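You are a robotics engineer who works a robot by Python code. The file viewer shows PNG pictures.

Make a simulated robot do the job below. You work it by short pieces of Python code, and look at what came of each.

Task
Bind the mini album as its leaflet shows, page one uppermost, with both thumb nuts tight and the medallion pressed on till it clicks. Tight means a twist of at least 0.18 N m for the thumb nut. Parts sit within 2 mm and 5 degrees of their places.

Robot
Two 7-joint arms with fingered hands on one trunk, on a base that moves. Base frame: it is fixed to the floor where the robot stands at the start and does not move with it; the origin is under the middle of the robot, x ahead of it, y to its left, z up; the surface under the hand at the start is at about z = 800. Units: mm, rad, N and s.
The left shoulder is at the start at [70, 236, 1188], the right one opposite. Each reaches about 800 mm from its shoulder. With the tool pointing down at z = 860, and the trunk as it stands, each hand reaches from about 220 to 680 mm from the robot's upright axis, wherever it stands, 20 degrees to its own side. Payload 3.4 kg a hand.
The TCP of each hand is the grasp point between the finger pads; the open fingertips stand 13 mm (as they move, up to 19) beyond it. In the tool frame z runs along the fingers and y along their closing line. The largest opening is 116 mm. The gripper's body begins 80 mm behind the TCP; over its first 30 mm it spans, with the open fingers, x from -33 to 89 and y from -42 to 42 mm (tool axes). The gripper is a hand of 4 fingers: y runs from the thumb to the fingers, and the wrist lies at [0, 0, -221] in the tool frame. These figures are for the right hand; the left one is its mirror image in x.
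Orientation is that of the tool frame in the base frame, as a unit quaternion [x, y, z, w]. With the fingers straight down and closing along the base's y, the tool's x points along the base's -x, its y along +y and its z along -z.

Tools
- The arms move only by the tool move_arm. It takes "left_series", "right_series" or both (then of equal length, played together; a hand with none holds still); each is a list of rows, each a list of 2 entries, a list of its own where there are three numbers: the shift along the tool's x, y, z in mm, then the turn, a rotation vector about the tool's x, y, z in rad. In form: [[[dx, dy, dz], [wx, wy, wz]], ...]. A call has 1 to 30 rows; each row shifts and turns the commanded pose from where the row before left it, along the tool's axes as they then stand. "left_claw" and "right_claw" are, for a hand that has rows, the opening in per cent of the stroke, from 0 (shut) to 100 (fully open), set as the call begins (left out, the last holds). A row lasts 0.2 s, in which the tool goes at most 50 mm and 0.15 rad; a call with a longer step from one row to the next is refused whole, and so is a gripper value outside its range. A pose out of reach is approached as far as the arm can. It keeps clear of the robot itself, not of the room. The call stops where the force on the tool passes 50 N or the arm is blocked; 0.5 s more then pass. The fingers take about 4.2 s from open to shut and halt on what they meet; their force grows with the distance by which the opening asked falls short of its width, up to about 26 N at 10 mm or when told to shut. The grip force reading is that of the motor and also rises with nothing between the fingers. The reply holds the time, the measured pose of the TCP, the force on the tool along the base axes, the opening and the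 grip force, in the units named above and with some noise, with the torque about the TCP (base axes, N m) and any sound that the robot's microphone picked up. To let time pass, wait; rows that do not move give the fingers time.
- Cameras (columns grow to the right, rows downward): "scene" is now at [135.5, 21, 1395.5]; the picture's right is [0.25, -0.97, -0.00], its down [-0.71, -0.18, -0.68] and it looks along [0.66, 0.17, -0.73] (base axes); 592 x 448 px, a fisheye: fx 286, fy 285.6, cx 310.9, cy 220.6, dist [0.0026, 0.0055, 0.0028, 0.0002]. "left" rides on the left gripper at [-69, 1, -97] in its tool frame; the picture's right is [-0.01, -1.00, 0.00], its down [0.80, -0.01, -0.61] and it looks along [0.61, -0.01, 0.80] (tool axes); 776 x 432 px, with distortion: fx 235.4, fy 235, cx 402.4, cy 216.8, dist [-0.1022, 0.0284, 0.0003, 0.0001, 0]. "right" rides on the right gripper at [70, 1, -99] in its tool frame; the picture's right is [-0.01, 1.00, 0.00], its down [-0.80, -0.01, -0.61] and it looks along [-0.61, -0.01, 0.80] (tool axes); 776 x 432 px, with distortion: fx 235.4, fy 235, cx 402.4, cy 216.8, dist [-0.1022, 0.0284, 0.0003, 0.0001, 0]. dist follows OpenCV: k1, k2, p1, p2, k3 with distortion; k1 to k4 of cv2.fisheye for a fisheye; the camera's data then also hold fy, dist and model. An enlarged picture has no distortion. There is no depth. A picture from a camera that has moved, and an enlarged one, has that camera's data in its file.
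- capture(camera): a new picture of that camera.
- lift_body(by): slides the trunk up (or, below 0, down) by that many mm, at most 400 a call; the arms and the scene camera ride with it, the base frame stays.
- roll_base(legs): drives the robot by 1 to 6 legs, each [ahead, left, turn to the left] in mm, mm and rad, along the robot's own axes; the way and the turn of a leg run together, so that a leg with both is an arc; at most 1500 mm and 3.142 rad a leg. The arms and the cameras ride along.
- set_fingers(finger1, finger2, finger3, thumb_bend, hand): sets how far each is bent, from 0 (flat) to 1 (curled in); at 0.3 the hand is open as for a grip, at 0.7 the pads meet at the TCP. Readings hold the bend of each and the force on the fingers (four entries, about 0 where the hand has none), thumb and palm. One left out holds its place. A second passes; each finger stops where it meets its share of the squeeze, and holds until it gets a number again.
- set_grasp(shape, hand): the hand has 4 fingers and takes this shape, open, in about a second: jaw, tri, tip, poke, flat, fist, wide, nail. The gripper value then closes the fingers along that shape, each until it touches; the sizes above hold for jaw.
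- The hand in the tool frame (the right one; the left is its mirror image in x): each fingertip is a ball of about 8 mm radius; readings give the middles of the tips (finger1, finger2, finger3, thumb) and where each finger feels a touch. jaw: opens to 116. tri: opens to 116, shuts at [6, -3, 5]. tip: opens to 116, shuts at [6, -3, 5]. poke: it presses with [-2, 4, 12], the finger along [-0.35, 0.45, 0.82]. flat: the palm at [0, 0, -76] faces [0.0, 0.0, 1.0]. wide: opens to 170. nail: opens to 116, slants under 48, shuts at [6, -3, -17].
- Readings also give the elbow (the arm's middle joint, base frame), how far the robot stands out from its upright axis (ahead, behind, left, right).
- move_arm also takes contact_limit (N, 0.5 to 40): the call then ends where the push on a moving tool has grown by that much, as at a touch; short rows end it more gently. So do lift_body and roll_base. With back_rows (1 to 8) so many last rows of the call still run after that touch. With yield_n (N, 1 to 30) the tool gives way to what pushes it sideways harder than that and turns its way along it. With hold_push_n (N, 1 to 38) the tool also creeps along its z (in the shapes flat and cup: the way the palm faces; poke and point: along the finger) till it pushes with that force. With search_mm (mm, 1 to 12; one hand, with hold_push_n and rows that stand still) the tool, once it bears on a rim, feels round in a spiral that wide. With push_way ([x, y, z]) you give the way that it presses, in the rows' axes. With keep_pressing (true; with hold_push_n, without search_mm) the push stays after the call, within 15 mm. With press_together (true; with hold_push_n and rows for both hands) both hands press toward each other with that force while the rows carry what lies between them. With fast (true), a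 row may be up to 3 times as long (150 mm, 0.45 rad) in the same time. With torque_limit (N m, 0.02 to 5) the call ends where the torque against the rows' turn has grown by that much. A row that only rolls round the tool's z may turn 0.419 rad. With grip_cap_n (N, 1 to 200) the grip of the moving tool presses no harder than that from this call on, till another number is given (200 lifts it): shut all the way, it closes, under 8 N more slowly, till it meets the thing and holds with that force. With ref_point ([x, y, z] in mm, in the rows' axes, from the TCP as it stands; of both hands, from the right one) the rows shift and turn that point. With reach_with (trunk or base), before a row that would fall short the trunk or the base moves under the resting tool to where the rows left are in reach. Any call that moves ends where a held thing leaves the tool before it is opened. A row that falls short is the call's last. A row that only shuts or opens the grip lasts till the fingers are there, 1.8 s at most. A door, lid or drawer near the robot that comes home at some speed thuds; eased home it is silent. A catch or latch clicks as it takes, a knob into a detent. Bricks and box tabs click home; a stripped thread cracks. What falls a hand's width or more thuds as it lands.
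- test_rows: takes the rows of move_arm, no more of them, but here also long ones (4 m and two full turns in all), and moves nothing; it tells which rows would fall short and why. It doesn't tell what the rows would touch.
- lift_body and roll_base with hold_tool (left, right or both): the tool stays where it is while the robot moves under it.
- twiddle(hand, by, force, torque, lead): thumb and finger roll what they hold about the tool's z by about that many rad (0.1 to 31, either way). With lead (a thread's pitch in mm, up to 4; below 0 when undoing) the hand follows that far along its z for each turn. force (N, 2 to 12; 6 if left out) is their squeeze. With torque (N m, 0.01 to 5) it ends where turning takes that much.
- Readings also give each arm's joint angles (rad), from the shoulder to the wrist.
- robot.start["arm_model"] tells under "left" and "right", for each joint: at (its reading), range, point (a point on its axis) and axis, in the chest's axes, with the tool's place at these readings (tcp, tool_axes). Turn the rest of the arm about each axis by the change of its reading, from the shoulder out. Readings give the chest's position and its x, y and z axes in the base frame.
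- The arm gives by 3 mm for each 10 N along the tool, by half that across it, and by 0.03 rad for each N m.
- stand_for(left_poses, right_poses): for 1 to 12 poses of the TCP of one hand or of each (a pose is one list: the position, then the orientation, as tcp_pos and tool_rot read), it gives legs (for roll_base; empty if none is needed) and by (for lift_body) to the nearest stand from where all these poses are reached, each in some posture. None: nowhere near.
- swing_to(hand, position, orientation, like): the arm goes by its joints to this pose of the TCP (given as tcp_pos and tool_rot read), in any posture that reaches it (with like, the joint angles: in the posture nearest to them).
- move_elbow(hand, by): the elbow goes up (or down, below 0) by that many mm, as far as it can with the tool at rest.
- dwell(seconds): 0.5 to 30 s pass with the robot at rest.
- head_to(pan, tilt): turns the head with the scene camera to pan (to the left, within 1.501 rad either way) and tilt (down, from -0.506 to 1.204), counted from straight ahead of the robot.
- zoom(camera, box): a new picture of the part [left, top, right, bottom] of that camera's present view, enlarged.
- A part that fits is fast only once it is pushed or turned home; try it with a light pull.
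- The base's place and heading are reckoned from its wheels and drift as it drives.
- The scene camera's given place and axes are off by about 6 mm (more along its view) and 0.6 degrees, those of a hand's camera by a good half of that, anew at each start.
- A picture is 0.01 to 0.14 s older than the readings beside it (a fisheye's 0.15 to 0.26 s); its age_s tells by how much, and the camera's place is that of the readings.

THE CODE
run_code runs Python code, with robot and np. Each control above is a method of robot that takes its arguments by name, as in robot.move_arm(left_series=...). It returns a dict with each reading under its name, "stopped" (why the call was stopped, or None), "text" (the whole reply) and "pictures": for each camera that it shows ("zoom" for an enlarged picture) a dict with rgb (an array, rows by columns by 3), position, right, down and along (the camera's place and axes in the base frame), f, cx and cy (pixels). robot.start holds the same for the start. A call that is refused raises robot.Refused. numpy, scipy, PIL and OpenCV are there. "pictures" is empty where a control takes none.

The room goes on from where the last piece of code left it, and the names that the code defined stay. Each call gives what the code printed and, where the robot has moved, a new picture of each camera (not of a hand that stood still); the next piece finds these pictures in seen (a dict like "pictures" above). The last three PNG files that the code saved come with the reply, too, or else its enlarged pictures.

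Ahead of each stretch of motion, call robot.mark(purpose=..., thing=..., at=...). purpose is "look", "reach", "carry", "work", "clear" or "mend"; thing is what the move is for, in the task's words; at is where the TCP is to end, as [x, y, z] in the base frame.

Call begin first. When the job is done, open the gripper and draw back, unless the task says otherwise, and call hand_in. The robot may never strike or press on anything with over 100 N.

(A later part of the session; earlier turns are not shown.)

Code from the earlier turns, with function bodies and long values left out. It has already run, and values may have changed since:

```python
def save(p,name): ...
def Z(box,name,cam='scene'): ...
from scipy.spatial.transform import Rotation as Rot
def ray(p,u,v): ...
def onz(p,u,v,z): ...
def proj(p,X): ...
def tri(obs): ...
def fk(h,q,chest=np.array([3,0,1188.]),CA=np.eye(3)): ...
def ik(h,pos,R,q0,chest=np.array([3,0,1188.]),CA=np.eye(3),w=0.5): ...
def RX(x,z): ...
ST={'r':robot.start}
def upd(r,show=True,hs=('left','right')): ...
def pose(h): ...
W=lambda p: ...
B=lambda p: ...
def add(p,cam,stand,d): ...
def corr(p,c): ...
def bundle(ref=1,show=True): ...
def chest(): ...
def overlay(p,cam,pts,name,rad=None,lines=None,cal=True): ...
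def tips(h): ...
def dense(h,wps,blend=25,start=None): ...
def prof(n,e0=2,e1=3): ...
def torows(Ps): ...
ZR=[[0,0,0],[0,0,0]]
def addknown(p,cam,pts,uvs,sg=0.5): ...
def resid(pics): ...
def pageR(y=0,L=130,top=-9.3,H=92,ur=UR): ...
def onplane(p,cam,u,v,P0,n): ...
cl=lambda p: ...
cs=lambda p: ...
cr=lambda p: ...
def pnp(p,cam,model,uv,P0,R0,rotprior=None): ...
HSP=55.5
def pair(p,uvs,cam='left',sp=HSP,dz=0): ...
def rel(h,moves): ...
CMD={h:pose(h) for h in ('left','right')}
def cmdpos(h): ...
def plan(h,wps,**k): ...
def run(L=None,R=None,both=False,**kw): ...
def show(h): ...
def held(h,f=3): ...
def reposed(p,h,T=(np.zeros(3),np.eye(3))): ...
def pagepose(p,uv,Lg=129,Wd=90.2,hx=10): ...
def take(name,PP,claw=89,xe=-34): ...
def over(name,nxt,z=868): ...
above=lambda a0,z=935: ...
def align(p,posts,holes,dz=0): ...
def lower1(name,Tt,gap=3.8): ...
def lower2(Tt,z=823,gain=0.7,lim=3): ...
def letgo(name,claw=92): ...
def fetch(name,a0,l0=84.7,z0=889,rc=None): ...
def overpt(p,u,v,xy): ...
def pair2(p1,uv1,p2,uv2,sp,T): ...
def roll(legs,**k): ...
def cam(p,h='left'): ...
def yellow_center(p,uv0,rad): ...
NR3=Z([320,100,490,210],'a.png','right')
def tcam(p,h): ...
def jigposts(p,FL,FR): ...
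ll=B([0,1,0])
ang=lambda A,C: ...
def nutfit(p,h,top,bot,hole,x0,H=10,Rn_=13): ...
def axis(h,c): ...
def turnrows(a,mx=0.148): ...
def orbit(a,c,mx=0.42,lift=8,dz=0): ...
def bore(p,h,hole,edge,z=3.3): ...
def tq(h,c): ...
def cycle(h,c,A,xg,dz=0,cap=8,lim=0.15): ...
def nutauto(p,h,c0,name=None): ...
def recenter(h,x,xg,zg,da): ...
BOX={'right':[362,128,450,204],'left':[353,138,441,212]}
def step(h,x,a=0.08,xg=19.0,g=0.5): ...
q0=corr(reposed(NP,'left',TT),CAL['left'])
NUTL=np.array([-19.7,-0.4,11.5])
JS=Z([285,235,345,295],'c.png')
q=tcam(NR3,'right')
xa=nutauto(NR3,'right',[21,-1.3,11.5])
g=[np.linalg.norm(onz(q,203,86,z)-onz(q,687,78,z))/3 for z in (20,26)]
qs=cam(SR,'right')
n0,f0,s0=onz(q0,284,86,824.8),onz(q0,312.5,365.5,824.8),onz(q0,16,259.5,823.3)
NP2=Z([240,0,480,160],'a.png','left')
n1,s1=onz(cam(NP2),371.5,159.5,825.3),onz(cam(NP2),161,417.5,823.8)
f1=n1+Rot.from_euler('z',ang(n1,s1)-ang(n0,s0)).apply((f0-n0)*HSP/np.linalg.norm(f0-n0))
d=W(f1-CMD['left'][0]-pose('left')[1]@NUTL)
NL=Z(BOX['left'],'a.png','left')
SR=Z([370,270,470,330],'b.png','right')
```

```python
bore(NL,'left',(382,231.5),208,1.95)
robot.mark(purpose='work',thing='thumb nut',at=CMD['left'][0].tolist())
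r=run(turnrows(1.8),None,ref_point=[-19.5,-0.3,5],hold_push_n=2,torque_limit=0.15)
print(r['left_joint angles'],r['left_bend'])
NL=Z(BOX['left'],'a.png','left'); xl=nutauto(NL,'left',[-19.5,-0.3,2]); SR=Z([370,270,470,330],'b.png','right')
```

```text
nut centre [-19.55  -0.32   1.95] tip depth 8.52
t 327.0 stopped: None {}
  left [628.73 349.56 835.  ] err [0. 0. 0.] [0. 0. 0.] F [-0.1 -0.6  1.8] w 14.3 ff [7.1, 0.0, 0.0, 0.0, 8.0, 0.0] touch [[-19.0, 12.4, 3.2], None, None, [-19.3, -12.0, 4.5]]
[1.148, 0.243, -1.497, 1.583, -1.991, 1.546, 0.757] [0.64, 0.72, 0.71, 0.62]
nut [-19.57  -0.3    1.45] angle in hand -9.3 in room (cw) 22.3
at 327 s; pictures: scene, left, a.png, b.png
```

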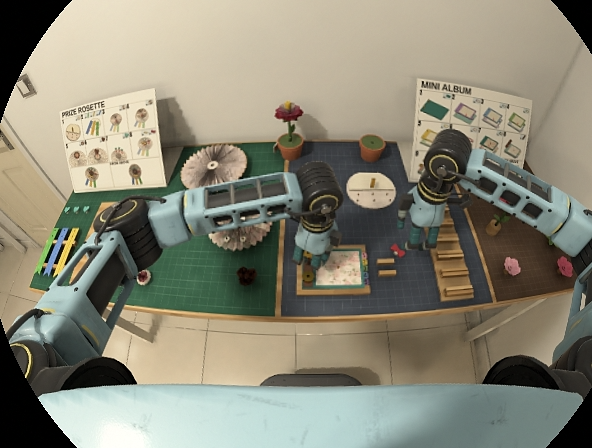

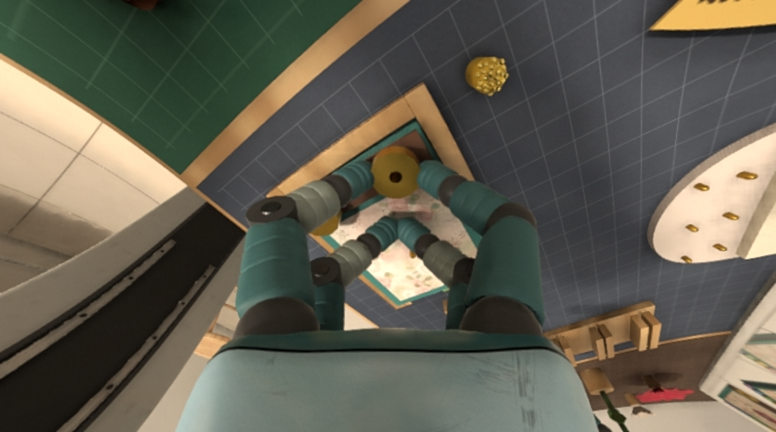

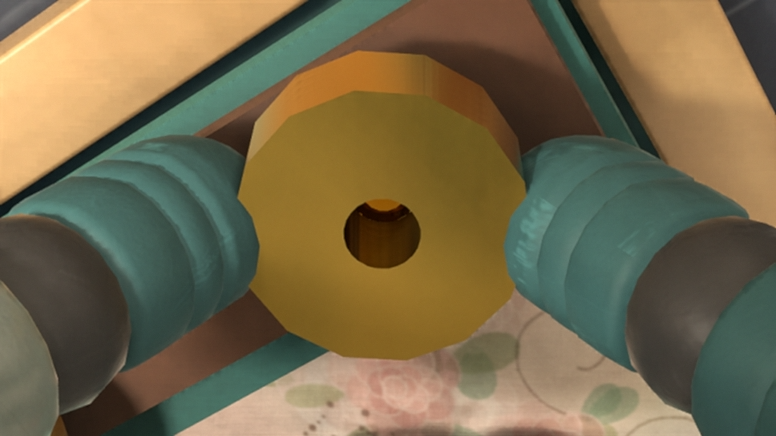

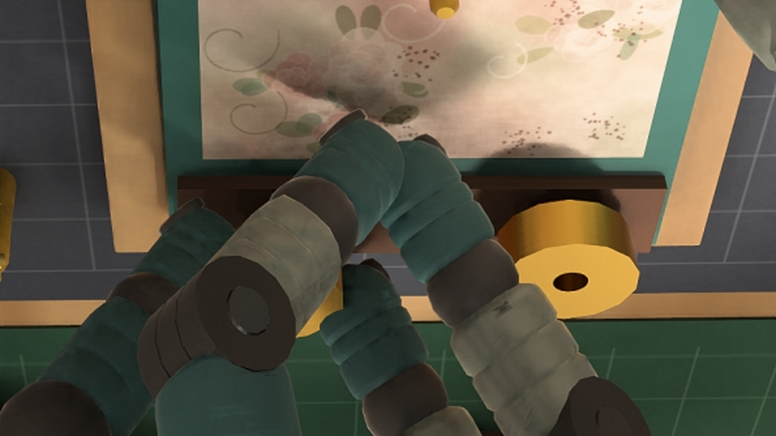

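```python
def fingers(h,**k):
    r=robot.set_fingers(hand=h,**k); ST['r']=r; print('t',r['time_s'],r['stopped'],r[h+'_fingertips'],r[h+'_finger forces'],r[h+'_bend']); return r
r=fingers('left',finger1=0.57,thumb_bend=0.57)
assert max(r['left_finger forces'][0],r['left_finger forces'][4])<0.8
p,M=CMD['left']; AX=p+M@xl[:3]; print('axis top',W(AX))
M2=M@Rot.from_euler('z',-2.05).as_matrix()
rows=orbit(-2.05,xl[:3]*[1,1,0],mx=0.4,lift=0)
for i,w in enumerate(rows): w[0][2]=-[5,5,4][i] if i<3 else 0
r=run(rows,None,fast=True); print(r['left_joint angles'])
r=upd(robot.set_grasp(shape='wide',hand='left'),False); print(r['left_fingertips'],r['left_bend'])
r=fingers('left',finger1=0.57,thumb_bend=0.57)
```

```text
t 328.1 None [[-19.1, 26.8, 5.0], [19.2, 4.3, 5.1], [19.9, -7.0, 4.4], [-18.6, -28.2, 5.5]] [0.1, 0.1, 0.2, 0.1, 0.1, 0.0] [0.57, 0.72, 0.71, 0.56]
axis top [639.64 365.82 833.74]
t 330.2 stopped: None {}
  left [660.44 364.27 847.7 ] err [ 1.5  0.7 -1.6] [-0.1 -0.3 -0.1] F [ 0.2 -0.7 -0.1] w 41.2 ff [0.0, 0.0, 0.1, 0.0, 0.1, 0.0] touch None
[0.998, 0.215, -1.239, 1.506, -2.152, 1.705, 2.634]
[[-18.6, 91.0, -10.0], [19.3, 87.7, -8.0], [19.2, -90.8, -10.1], [-18.9, -91.9, -10.5]] [0.0, 0.04, 0.01, 0.0]
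t 332.5 None [[-18.5, 77.5, -0.1], [18.5, 94.9, -12.9], [19.2, -94.0, -12.4], [-19.0, -61.5, 7.7]] [0.0, 0.0, 0.1, 0.1, 0.1, 0.0] [0.16, 0.0, 0.0, 0.11]
at 332 s; pictures: scene, left
```

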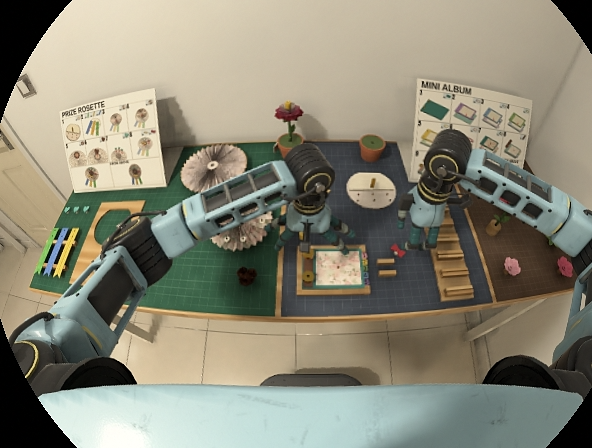

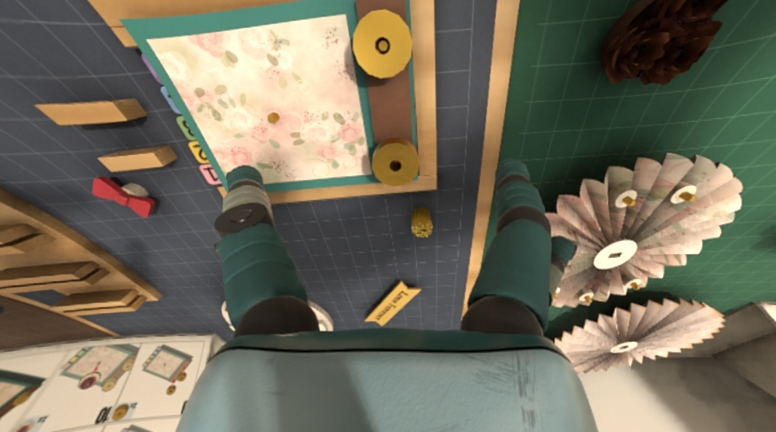

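```python
r=run([ZR]*7,None); print(r['left_fingertips'],r['left_bend'],r['left_shape'])
```

```text
t 334.5 stopped: None {}
  left [660.55 364.2  847.9 ] err [ 1.6  0.7 -1.4] [-0.1 -0.3  0.1] F [-0.2  0.  -0.1] w 84.2 ff [0.1, 0.0, 0.0, 0.0, 0.1, 0.1] touch None
[[-18.8, 55.6, 9.3], [18.5, 94.9, -12.9], [19.2, -94.0, -12.4], [-19.4, -42.7, 8.3]] [0.36, 0.0, 0.0, 0.35] fingers
at 334 s; pictures: scene, left
```

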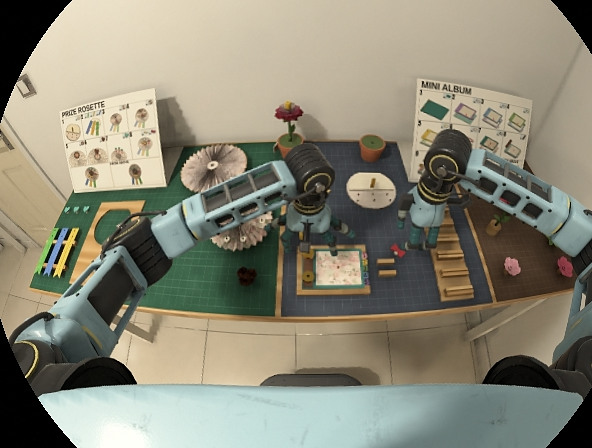

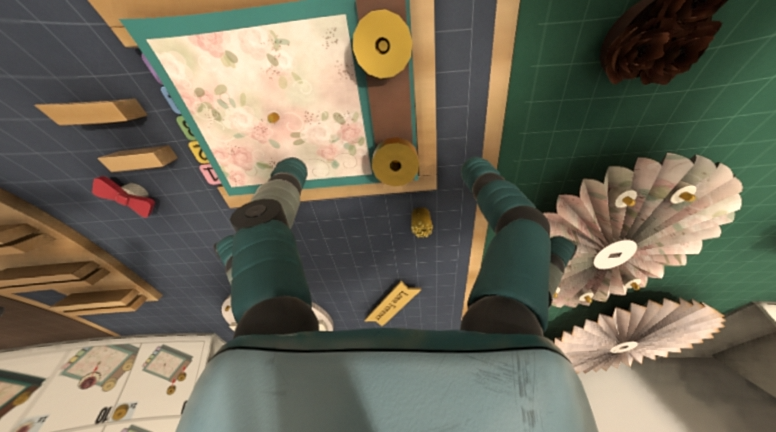

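```python
r=run([[[0,0,0.6],[0,0,0]]]*11,None); print(r['left_fingertips'],r['left_bend'])
xl=nutauto(Z([345,130,450,215],'a.png','left'),'left',[-19.5,-0.3,8],'a.png')
```

```text
t 337.1 stopped: None {}
  left [659.81 363.33 841.9 ] err [ 0.8 -0.3 -0.8] [-0.1 -0.3  0.1] F [-0.2  0.2 -0.9] w 60.8 ff [0.0, 0.0, 0.1, 0.0, 0.0, 0.0] touch None
[[-18.8, 47.1, 8.6], [18.5, 94.9, -12.9], [19.2, -94.0, -12.4], [-19.8, -27.8, 5.5]] [0.42, 0.0, 0.0, 0.56]
nut [-19.66  -0.7    8.81] angle in hand 4.7 in room (cw) 21.8
at 337 s; pictures: scene, left, a.png
```

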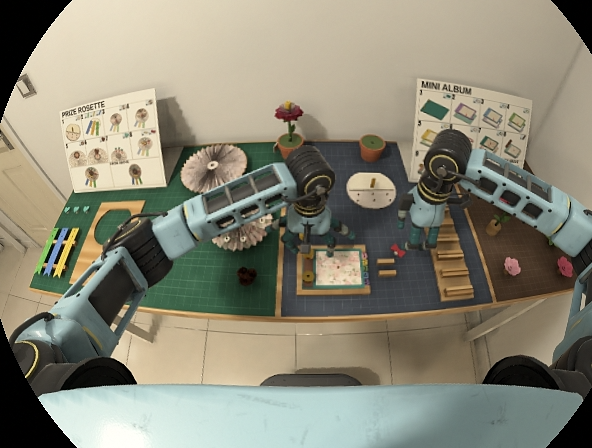

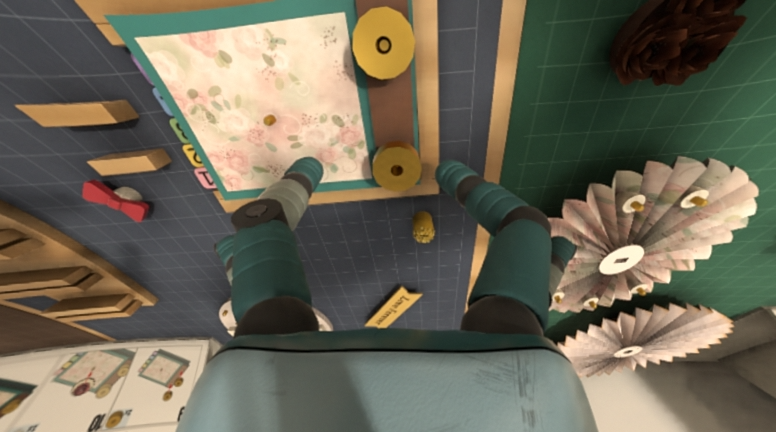

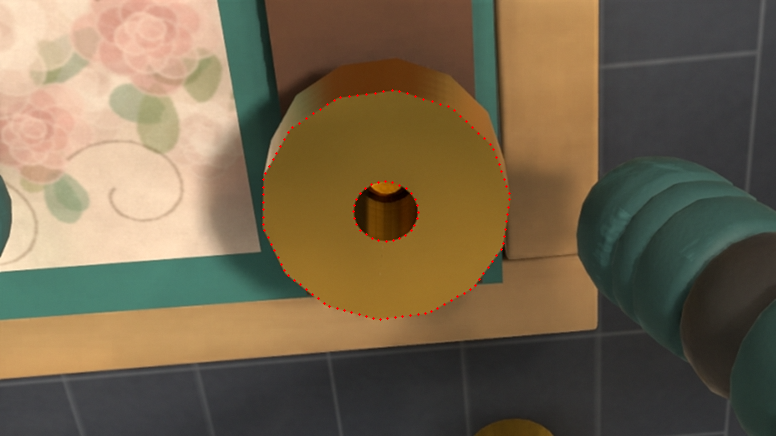

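```python
r=fingers('left',finger1=0.57,thumb_bend=0.57)
r=run([[[-0.05,-0.1,1.6],[0,0,0]]]*4,None,grip_cap_n=14); print(r['left_fingertips'],r['left_bend'])
xl=nutauto(Z([345,130,450,215],'a.png','left'),'left',[-19.5,-0.3,2.5],'a.png')
```

```text
t 338.0 None [[-19.0, 45.3, 9.1], [18.5, 94.9, -12.9], [19.2, -94.0, -12.4], [-19.8, -27.8, 5.5]] [0.1, 0.1, 0.1, 0.1, 0.0, 0.0] [0.44, 0.0, 0.0, 0.56]
t 339.4 stopped: None {}
  left [659.15 363.09 836.3 ] err [ 0.2 -1.  -0. ] [-0.1 -0.3  0.1] F [ 0.5 -0.2  0.3] w 53.0 ff [0.1, 0.0, 0.1, 0.0, 0.1, 0.0] touch None
[[-19.0, 39.2, 8.1], [18.5, 94.9, -12.9], [19.2, -94.0, -12.4], [-19.8, -27.8, 5.5]] [0.48, 0.0, 0.0, 0.56]
nut [-19.35   0.27   2.9 ] angle in hand 4.8 in room (cw) 21.9
at 339 s; pictures: scene, left, a.png
```

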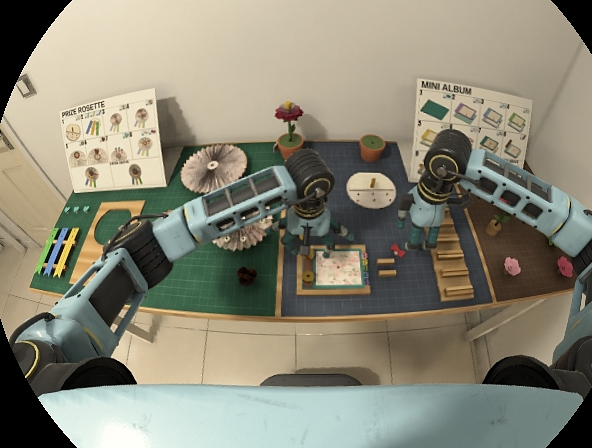

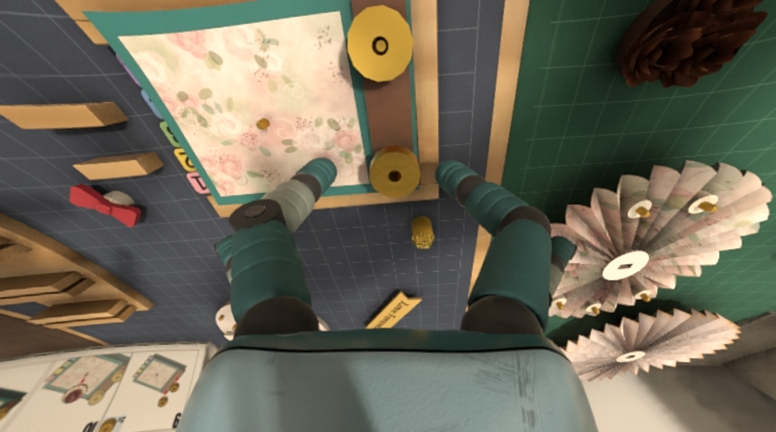

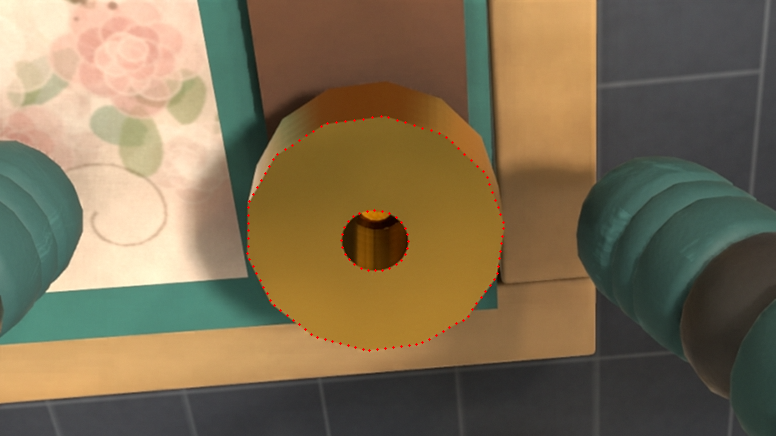

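```python
r=fingers('left',finger1=0.7,thumb_bend=0.7)
for i in range(6):
    if min(r['left_finger forces'][0],r['left_finger forces'][4])>2.5: break
    r=robot.dwell(seconds=0.7); ST['r']=r; print(r['time_s'],r['left_fingertips'],r['left_finger forces'])
xl=nutauto(Z(BOX['left'],'a.png','left'),'left',[-19.5,-0.3,2.5],'a.png')
```

```text
t 340.7 None [[-18.9, 23.1, 7.6], [18.5, 94.9, -12.9], [19.2, -94.0, -12.4], [-18.9, -14.0, 6.6]] [4.8, 0.0, 0.0, 0.0, 11.7, 0.0] [0.59, 0.0, 0.0, 0.68]
nut [-19.49   1.38   4.17] angle in hand 2.4 in room (cw) 19.6
at 341 s; pictures: scene, left, a.png
```

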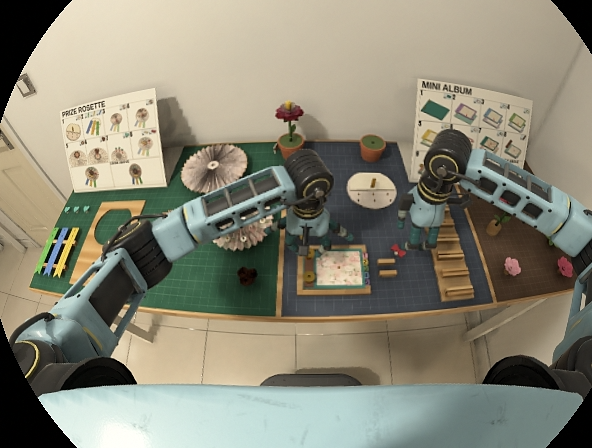

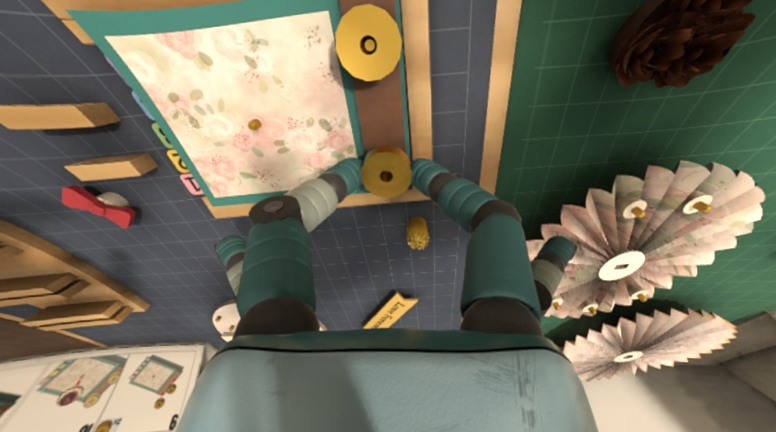

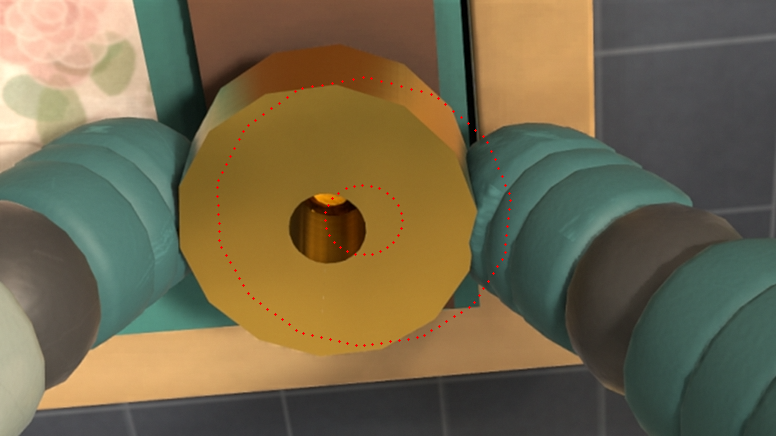

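```python
r=ST['r']
print(r['text'] if 'text' in r else r.keys())
p=Z(BOX['left'],'a.png','left')
p2=Z([285,225,385,305],'b.png')
p3=Z([370,270,470,330],'c.png','right')
```

```text
time_s: 340.7
left_tcp_pos: [719.6, 228.0, 835.9]
left_tool_rot: [0.989, -0.15, 0.001, -0.004]
left_force: [1.3, 7.1, 1.5]
left_mean force: [0.48, 2.91, -0.04]
left_torque: [0.02, -0.01, -0.11]
left_width: 21.6
left_finger_force: 8.9
left_shape: fingers
left_bend: [0.59, 0.0, 0.0, 0.68]
left_finger forces: [4.8, 0.0, 0.0, 0.0, 11.7, 0.0]
left_fingertips: [[-18.9, 23.1, 7.6], [18.5, 94.9, -12.9], [19.2, -94.0, -12.4], [-18.9, -14.0, 6.6]]
left_touch: [[-19.6, 16.8, 8.3], -, -, [-18.9, -7.5, 5.5]]
left_joint angles: [0.984, 0.22, -1.253, 1.492, -2.166, 1.679, 2.62]
left_elbow: [625.7, 522.3, 1042.9]
right_tcp_pos: [657.0, 18.8, 904.4]
right_tool_rot: [-0.632, 0.775, 0.001, -0.001]
right_force: [0.0, -0.2, -0.1]
right_mean force: [0.17, -0.08, -0.15]
right_torque: [-0.01, 0.02, -0.01]
right_width: 36.9
right_finger_force: 0.0
right_shape: tip
right_bend: [0.57, 0.58, 0.57, 0.57]
right_finger forces: [0.0, 0.0, 0.0, 0.0, 0.0, 0.1]
right_fingertips: [[18.9, 27.3, 4.9], [-19.6, 27.0, 5.0], [-19.6, -25.8, 4.9], [19.2, -26.2, 4.4]]
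right_joint angles: [1.236, 0.991, -1.379, 1.983, -1.773, 1.56, 0.976]
right_elbow: [417.2, -173.4, 1136.4]
trunk travel left (down, up): [-694.0, 246.0]
robot x, y, heading: [274.3, 314.1, -0.199]
stands out: [498.0, 263.0, 337.0, 517.0]
chest position: [279.5, 313.8, 1187.3]
chest axes: [[0.9798, -0.2, -0.0029], [0.2, 0.9798, -0.0004], [0.0029, -0.0002, 1.0]]
head pan, tilt: [0.0, 0.948]
at 341 s; pictures: a.png, b.png, c.png
```

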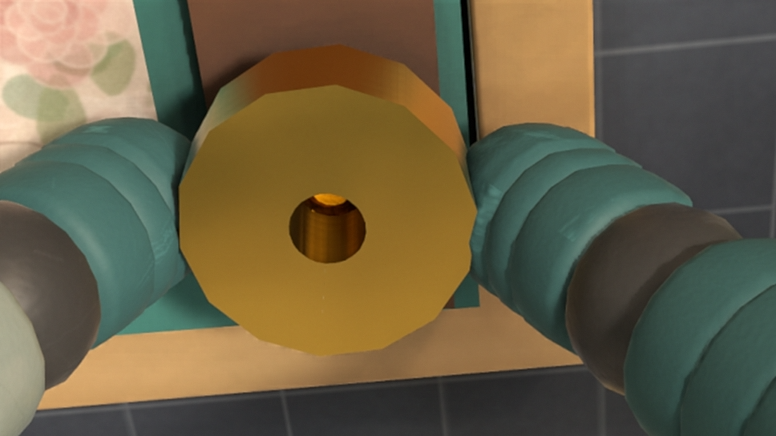

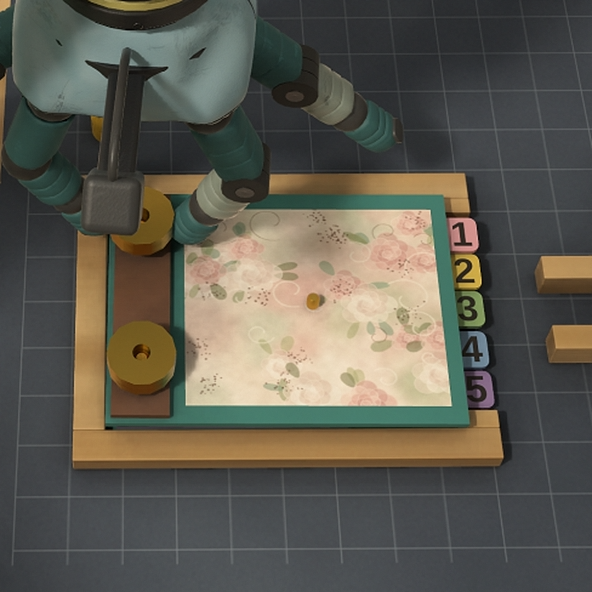

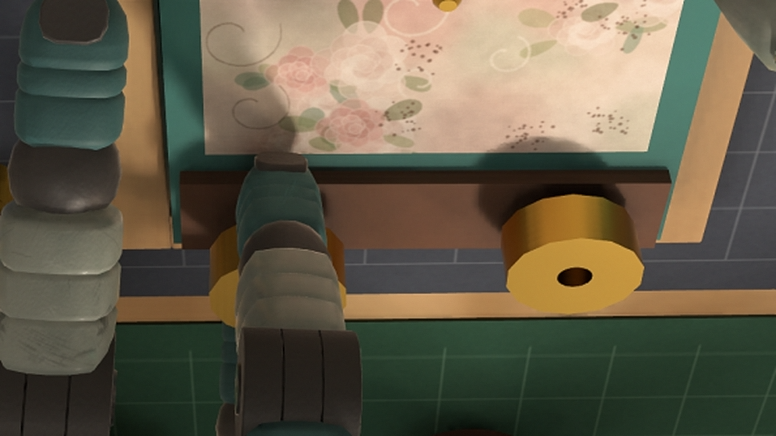

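```python
xl=nutauto(p,'left',[-19.8,4.3,2.5],'a.png')
P,M=pose('left'); print(W(P), W(CMD['left'][0]), W(P+M@xl[:3]))
q=cs(p2)
print('near',W(onz(q,141,351,829.5)),'far',W(onz(q,143,214,833.5)),'stud',W(onz(q,314,299,824)))
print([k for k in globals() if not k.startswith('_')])
p4=Z([295,270,325,300],'b.png')
p5=Z([380,60,480,200],'c.png','left')
```

```text
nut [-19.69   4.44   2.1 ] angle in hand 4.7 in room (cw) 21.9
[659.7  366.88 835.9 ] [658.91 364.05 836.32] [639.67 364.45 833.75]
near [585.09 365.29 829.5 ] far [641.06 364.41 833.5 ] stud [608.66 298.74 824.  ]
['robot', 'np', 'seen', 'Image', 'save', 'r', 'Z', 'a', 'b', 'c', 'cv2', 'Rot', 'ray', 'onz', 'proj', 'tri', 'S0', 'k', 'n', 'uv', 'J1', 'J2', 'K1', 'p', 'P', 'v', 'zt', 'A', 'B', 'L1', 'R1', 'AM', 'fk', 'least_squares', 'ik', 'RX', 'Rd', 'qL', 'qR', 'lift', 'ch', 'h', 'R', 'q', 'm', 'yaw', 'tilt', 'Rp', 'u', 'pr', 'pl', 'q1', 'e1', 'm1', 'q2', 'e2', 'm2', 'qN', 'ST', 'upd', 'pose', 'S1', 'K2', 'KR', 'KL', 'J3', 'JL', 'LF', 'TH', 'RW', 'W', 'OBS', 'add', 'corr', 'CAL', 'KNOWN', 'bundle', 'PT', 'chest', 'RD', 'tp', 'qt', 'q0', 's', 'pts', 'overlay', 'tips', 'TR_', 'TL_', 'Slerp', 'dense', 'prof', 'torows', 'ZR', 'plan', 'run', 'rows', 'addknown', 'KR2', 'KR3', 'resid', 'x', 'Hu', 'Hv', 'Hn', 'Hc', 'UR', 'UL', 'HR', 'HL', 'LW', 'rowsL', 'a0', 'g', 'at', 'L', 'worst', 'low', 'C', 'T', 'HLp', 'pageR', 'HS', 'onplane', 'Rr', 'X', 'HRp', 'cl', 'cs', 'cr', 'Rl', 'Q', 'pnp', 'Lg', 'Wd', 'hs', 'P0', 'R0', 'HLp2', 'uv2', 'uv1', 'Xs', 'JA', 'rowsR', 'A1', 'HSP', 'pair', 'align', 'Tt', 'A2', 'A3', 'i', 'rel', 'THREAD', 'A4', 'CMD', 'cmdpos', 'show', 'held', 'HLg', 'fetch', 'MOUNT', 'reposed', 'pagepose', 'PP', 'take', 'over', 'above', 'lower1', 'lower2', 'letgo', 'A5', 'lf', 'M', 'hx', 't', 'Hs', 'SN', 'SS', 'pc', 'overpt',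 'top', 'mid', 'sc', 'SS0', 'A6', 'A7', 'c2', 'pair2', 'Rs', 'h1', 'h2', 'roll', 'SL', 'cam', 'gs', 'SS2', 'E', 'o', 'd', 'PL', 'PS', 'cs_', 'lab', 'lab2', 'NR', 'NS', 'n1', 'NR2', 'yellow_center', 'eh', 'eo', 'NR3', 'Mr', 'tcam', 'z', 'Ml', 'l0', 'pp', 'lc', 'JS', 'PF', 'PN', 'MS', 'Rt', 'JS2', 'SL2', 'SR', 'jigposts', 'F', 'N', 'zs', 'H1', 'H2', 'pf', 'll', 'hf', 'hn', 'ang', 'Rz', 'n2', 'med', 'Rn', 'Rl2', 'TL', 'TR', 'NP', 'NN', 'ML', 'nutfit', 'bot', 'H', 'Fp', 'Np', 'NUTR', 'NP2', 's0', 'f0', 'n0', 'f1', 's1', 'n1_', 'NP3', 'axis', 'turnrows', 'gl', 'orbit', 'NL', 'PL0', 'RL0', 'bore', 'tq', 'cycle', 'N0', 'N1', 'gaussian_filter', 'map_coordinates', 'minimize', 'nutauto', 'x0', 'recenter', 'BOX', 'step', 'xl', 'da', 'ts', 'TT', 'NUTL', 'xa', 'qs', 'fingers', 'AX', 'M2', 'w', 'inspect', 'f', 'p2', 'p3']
at 341 s; pictures: a.png, b.png, c.png
```

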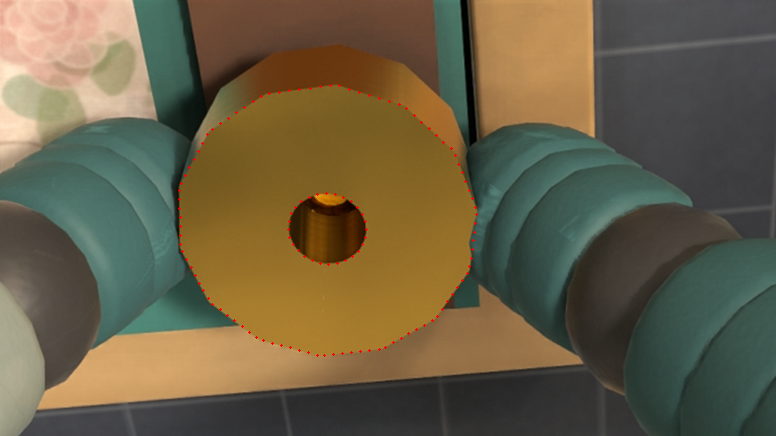

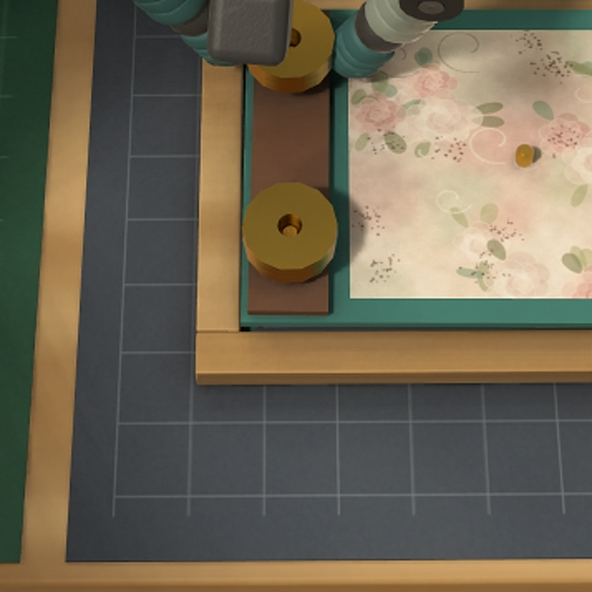

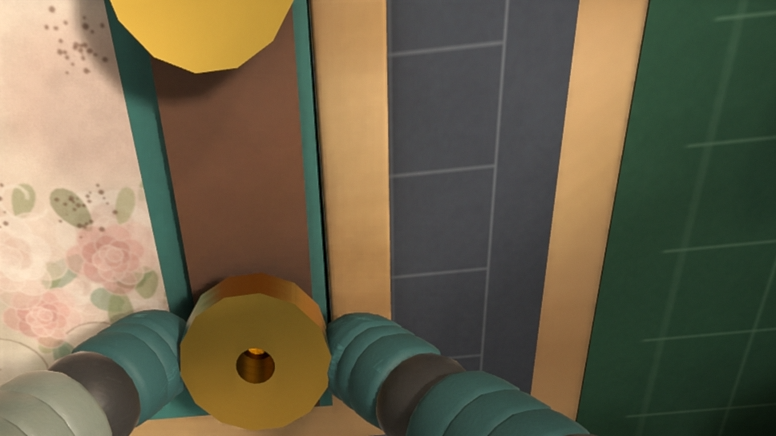

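```python
robot.mark(purpose='work',thing='thumb nut',at=list(map(float,CMD['left'][0])))
r=fingers('left',thumb_bend=0.635)
print(r['left_force'],r['left_torque'],W(pose('left')[0]))
p=Z(BOX['left'],'a.png','left')
yc=(r['left_fingertips'][0][1]+r['left_fingertips'][3][1])/2
xl=nutauto(p,'left',[-19.7,yc,2.1],'a.png')
```

```text
t 342.1 None [[-18.9, 23.1, 7.6], [18.5, 94.9, -12.9], [19.2, -94.0, -12.4], [-18.2, -18.9, 4.7]] [0.0, 0.1, 0.1, 0.0, 0.5, 0.1] [0.59, 0.0, 0.0, 0.63]
[0.2, 0.8, 0.0] [-0.02, 0.0, 0.0] [659.62 363.29 836.1 ]
nut [-19.69   1.07   2.58] angle in hand 6.3 in room (cw) 23.5
at 342 s; pictures: scene, left, a.png
```

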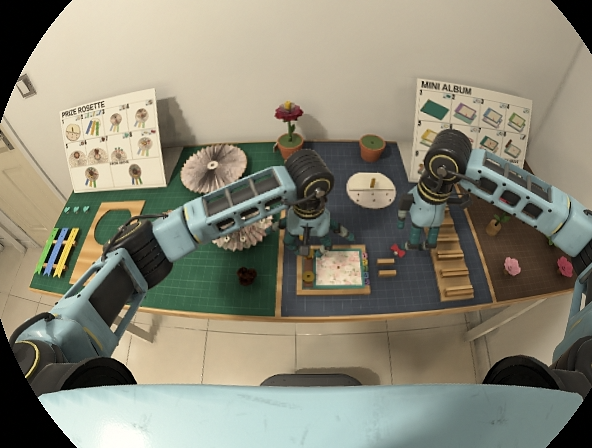

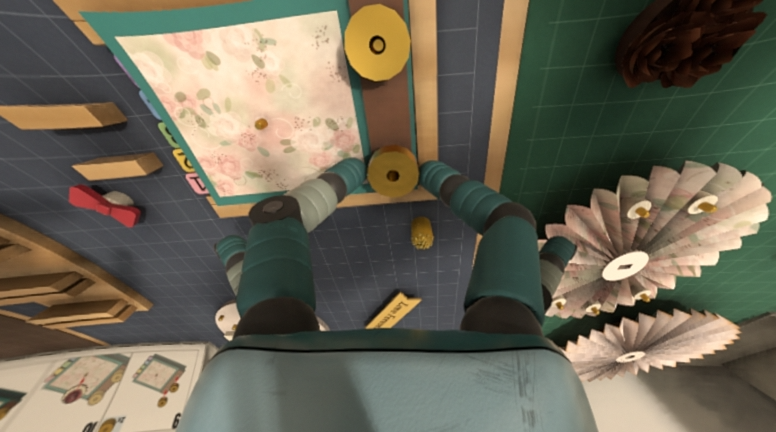

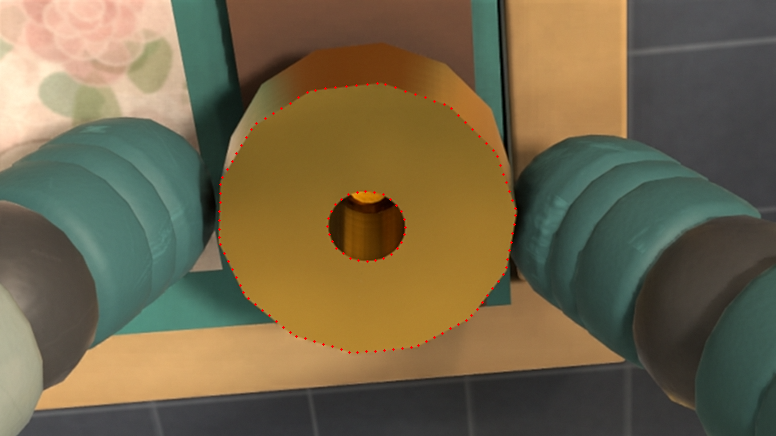

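```python
r=fingers('left',finger1=0.66)
print(r['left_force'],r['left_torque'],W(pose('left')[0]))
p=Z(BOX['left'],'a.png','left')
yc=(r['left_fingertips'][0][1]+r['left_fingertips'][3][1])/2
xl=nutauto(p,'left',[-19.7,yc,2.4],'a.png')
P,M=pose('left'); ax=P+M@xl[:3]; print(W(ax))
pc_,Mc_=CMD['left']; cc=Mc_.T@(B([639.6,365.0,833.5])-pc_); print('axis in cmd frame',cc)
rows=orbit(5.3,[cc[0],cc[1],0],mx=0.28,lift=0,dz=5.3/6.283); print(len(rows))
print(robot.test_rows(left_series=rows)['text'][:600])
```

```text
t 343.3 None [[-19.4, 19.2, 7.6], [18.5, 94.9, -12.9], [19.2, -94.0, -12.4], [-16.8, -18.9, 6.4]] [3.8, 0.0, 0.0, 0.1, 3.7, 0.0] [0.62, 0.0, 0.0, 0.65]
[0.0, 0.5, 0.1] [0.06, 0.01, 0.01] [659.52 363.27 836.4 ]
nut [-19.59   0.19   2.88] angle in hand 6.8 in room (cw) 23.8
[640.   364.98 833.5 ]
axis in cmd frame [-19.33   0.93   2.69]
21
every row is in reach
left fingertips at the last pose, as now bent (base frame): [[712.0, 216.0, 829.0], [789.0, 182.0, 849.0], [670.0, 327.0, 849.0], [689.0, 246.0, 830.0]]
at 343 s; pictures: scene, left, a.png
```

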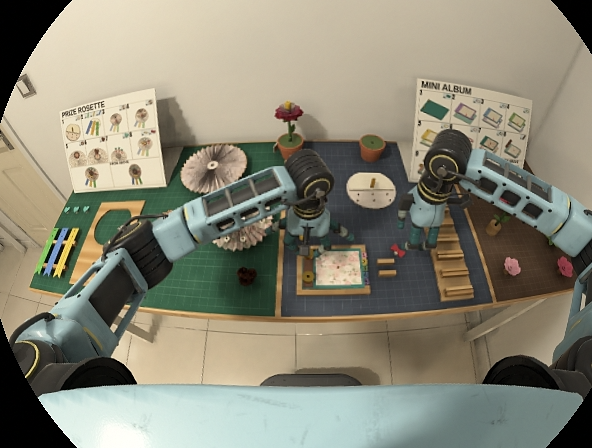

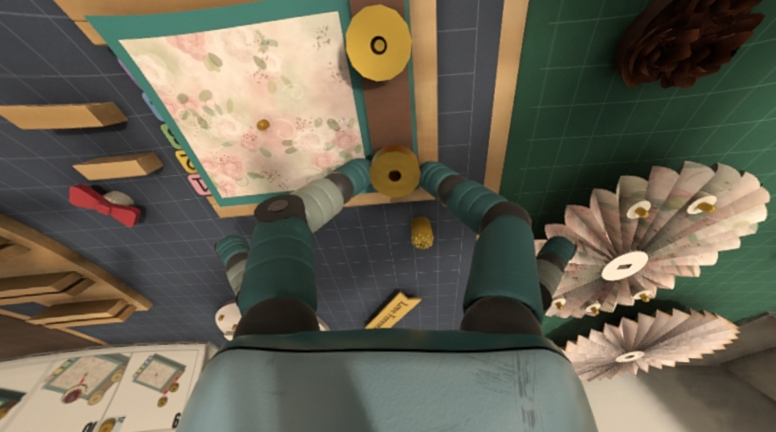

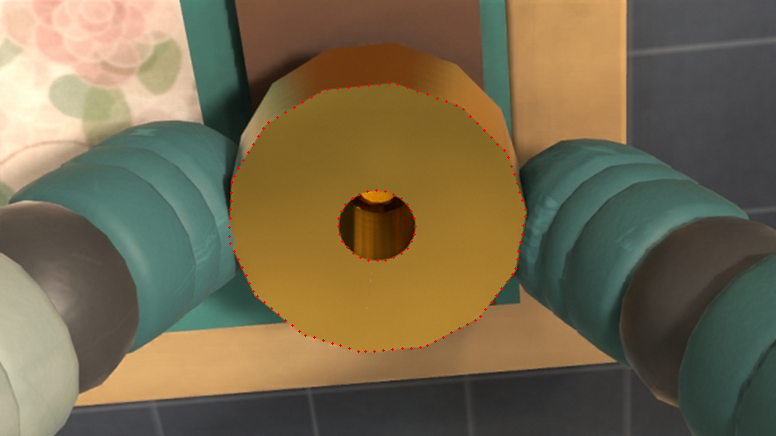

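```python
p2=Z([320,150,430,260],'b.png'); q=cs(seen['scene'])
for z in (805,820,840): print(z,W(onz(q,371,208,z)),W(onz(q,373,186,z)))
```

```text
805 [788.27 201.32 805.  ] [866.87 184.69 805.  ]
820 [776.56 205.34 820.  ] [853.14 189.13 820.  ]
840 [760.93 210.7  840.  ] [834.82 195.06 840.  ]
at 343 s; pictures: b.png
```

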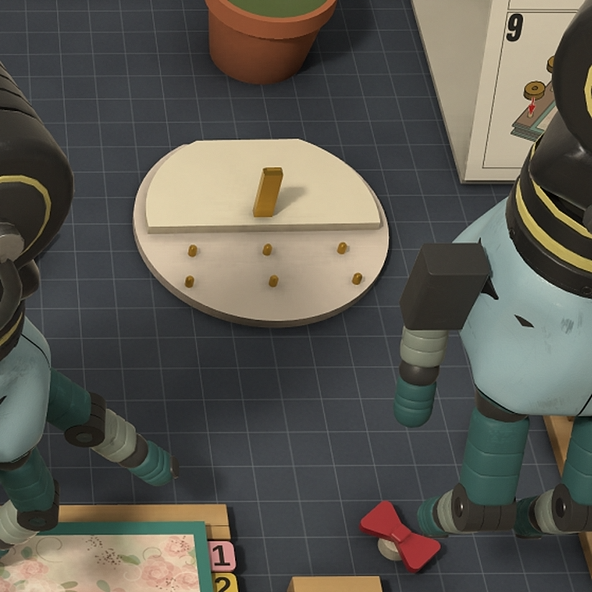

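```python
def orb2(a,c0,c1,mx=0.28,lift=0,dz=0):
    n=1
    while np.diff(prof(n,2,2)).max()*abs(a)>mx: n+=1
    s=prof(n,2,2); c0=np.array([c0[0],c0[1],0.]); c1=np.array([c1[0],c1[1],0.]); Ps=[]
    for i,t in enumerate(s):
        Rk=Rot.from_euler('z',t*a).as_matrix(); h=min(1,i/2,(n-i)/2); c=c0+(c1-c0)*min(1,i/4)
        Ps.append((c0-Rk@c+[0,0,-lift*h+dz*t],Rk))
    return torows(Ps)
CG=[-18.7,0.2]
r=run(orb2(5.3,cc,CG,dz=5.3/6.283),None,fast=True,torque_limit=0.15)
print(tq('left',CG+[0]),r['left_joint angles'],r['left_fingertips'],r['left_finger forces'])
p=Z(BOX['left'],'b.png','left'); xl=nutauto(p,'left',[-19.2,0.2,2.6],'a.png')
P,M=pose('left'); print(W(P+M@xl[:3]))
```

```text
t 348.0 stopped: None {}
  left [651.63 381.97 836.  ] err [0.4 2.4 0.5] [ 0.4 -0.2 -0. ] F [ 1.8  0.9 -0.1] w 21.6 ff [4.2, 0.0, 0.1, 0.0, 3.2, 0.0] touch [[-20.8, 13.5, 7.8], None, None, [-19.1, -12.1, 6.5]]
-0.005665218296962997 [1.386, 0.311, -1.747, 1.569, -1.756, 1.346, -2.529] [[-19.4, 19.2, 7.6], [18.5, 94.9, -12.9], [19.2, -94.0, -12.4], [-17.1, -18.0, 5.5]] [4.2, 0.0, 0.1, 0.0, 3.2, 0.0]
nut [-20.34  -0.11   2.69] angle in hand -0.3 in room (cw) 11.8
[638.71 366.29 833.18]
at 348 s; pictures: scene, left, b.png, a.png
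```

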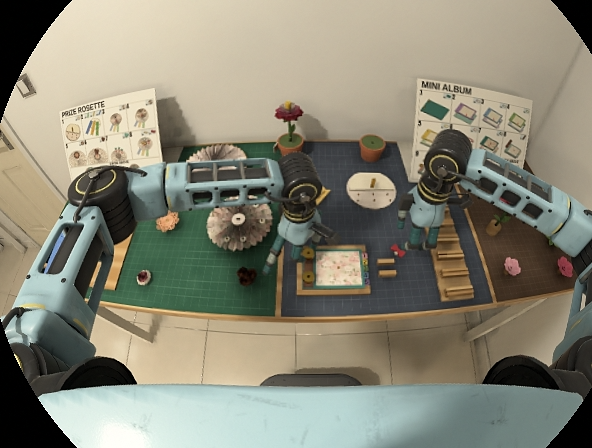

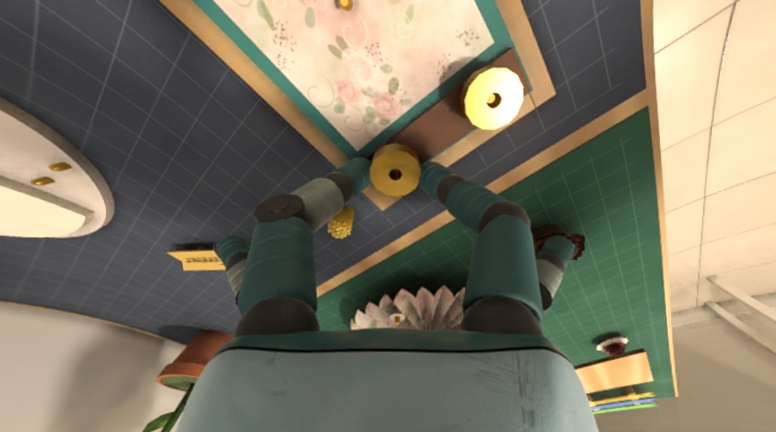

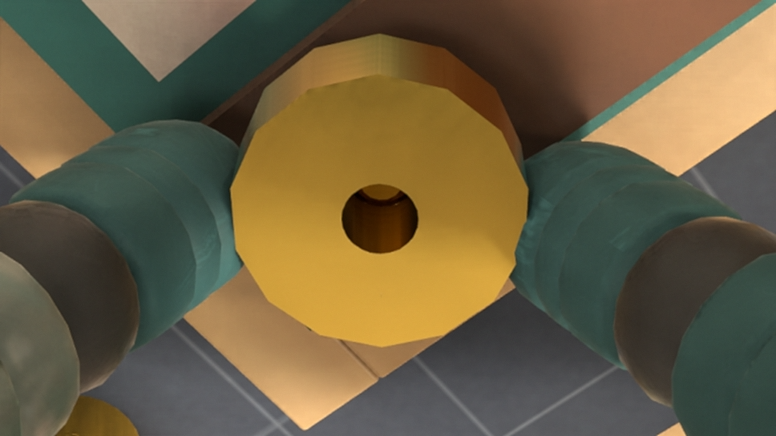

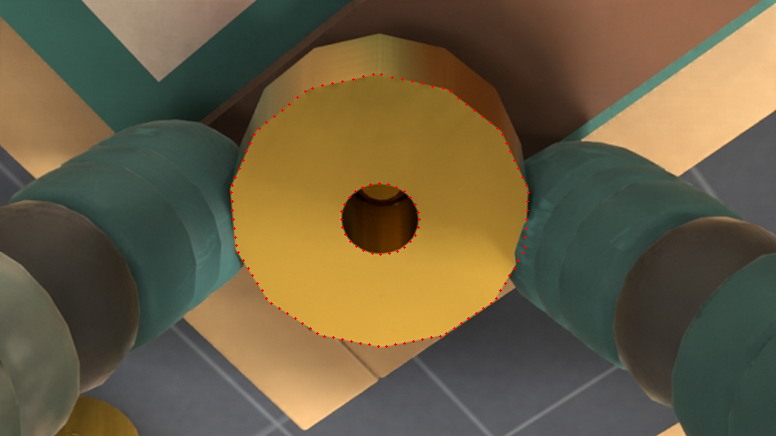

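```python
bore(p,'left',(380,218.5),200,xl[2])
r=fingers('left',finger1=0.57,thumb_bend=0.58)
r=run(orb2(-5.4,CG,CG,mx=0.42,lift=3),None,fast=True); assert not r['stopped']
p=Z(BOX['left'],'b.png','left'); xl=nutauto(p,'left',[-19.2,0.2,2.6],'a.png')
r=fingers('left',finger1=0.66,thumb_bend=0.635)
print(r['left_force'],r['left_joint angles'])
p=Z(BOX['left'],'b.png','left'); xl=nutauto(p,'left',xl[:3],'b.png')
```

```text
nut centre [-20.41  -0.14   2.69] tip depth 7.66
t 349.0 None [[-19.3, 28.2, 4.7], [18.5, 94.9, -12.9], [19.2, -94.0, -12.4], [-18.1, -27.0, 4.9]] [0.0, 0.1, 0.1, 0.2, 0.1, 0.0] [0.56, 0.0, 0.0, 0.58]
t 352.5 stopped: None {}
  left [658.06 365.42 836.6 ] err [-0.2  0.2  1.1] [-0.1  0.  -0.1] F [ 0.1 -0.1 -0.5] w 40.6 ff [0.0, 0.0, 0.0, 0.0, 0.1, 0.1] touch None
nut [-18.82   0.1    3.79] angle in hand 1.1 in room (cw) 12.2
t 353.9 None [[-19.0, 18.9, 6.2], [18.3, 94.6, -13.0], [18.5, -95.2, -13.1], [-19.0, -19.2, 5.0]] [3.8, 0.0, 0.0, 0.0, 3.6, 0.1] [0.62, 0.0, 0.0, 0.63]
[0.3, -0.2, -0.3] [0.979, 0.225, -1.255, 1.504, -2.169, 1.672, 2.728]
nut [-19.09  -0.06   3.36] angle in hand 0.9 in room (cw) 12.2
at 354 s; pictures: scene, left, a.png, b.png
```

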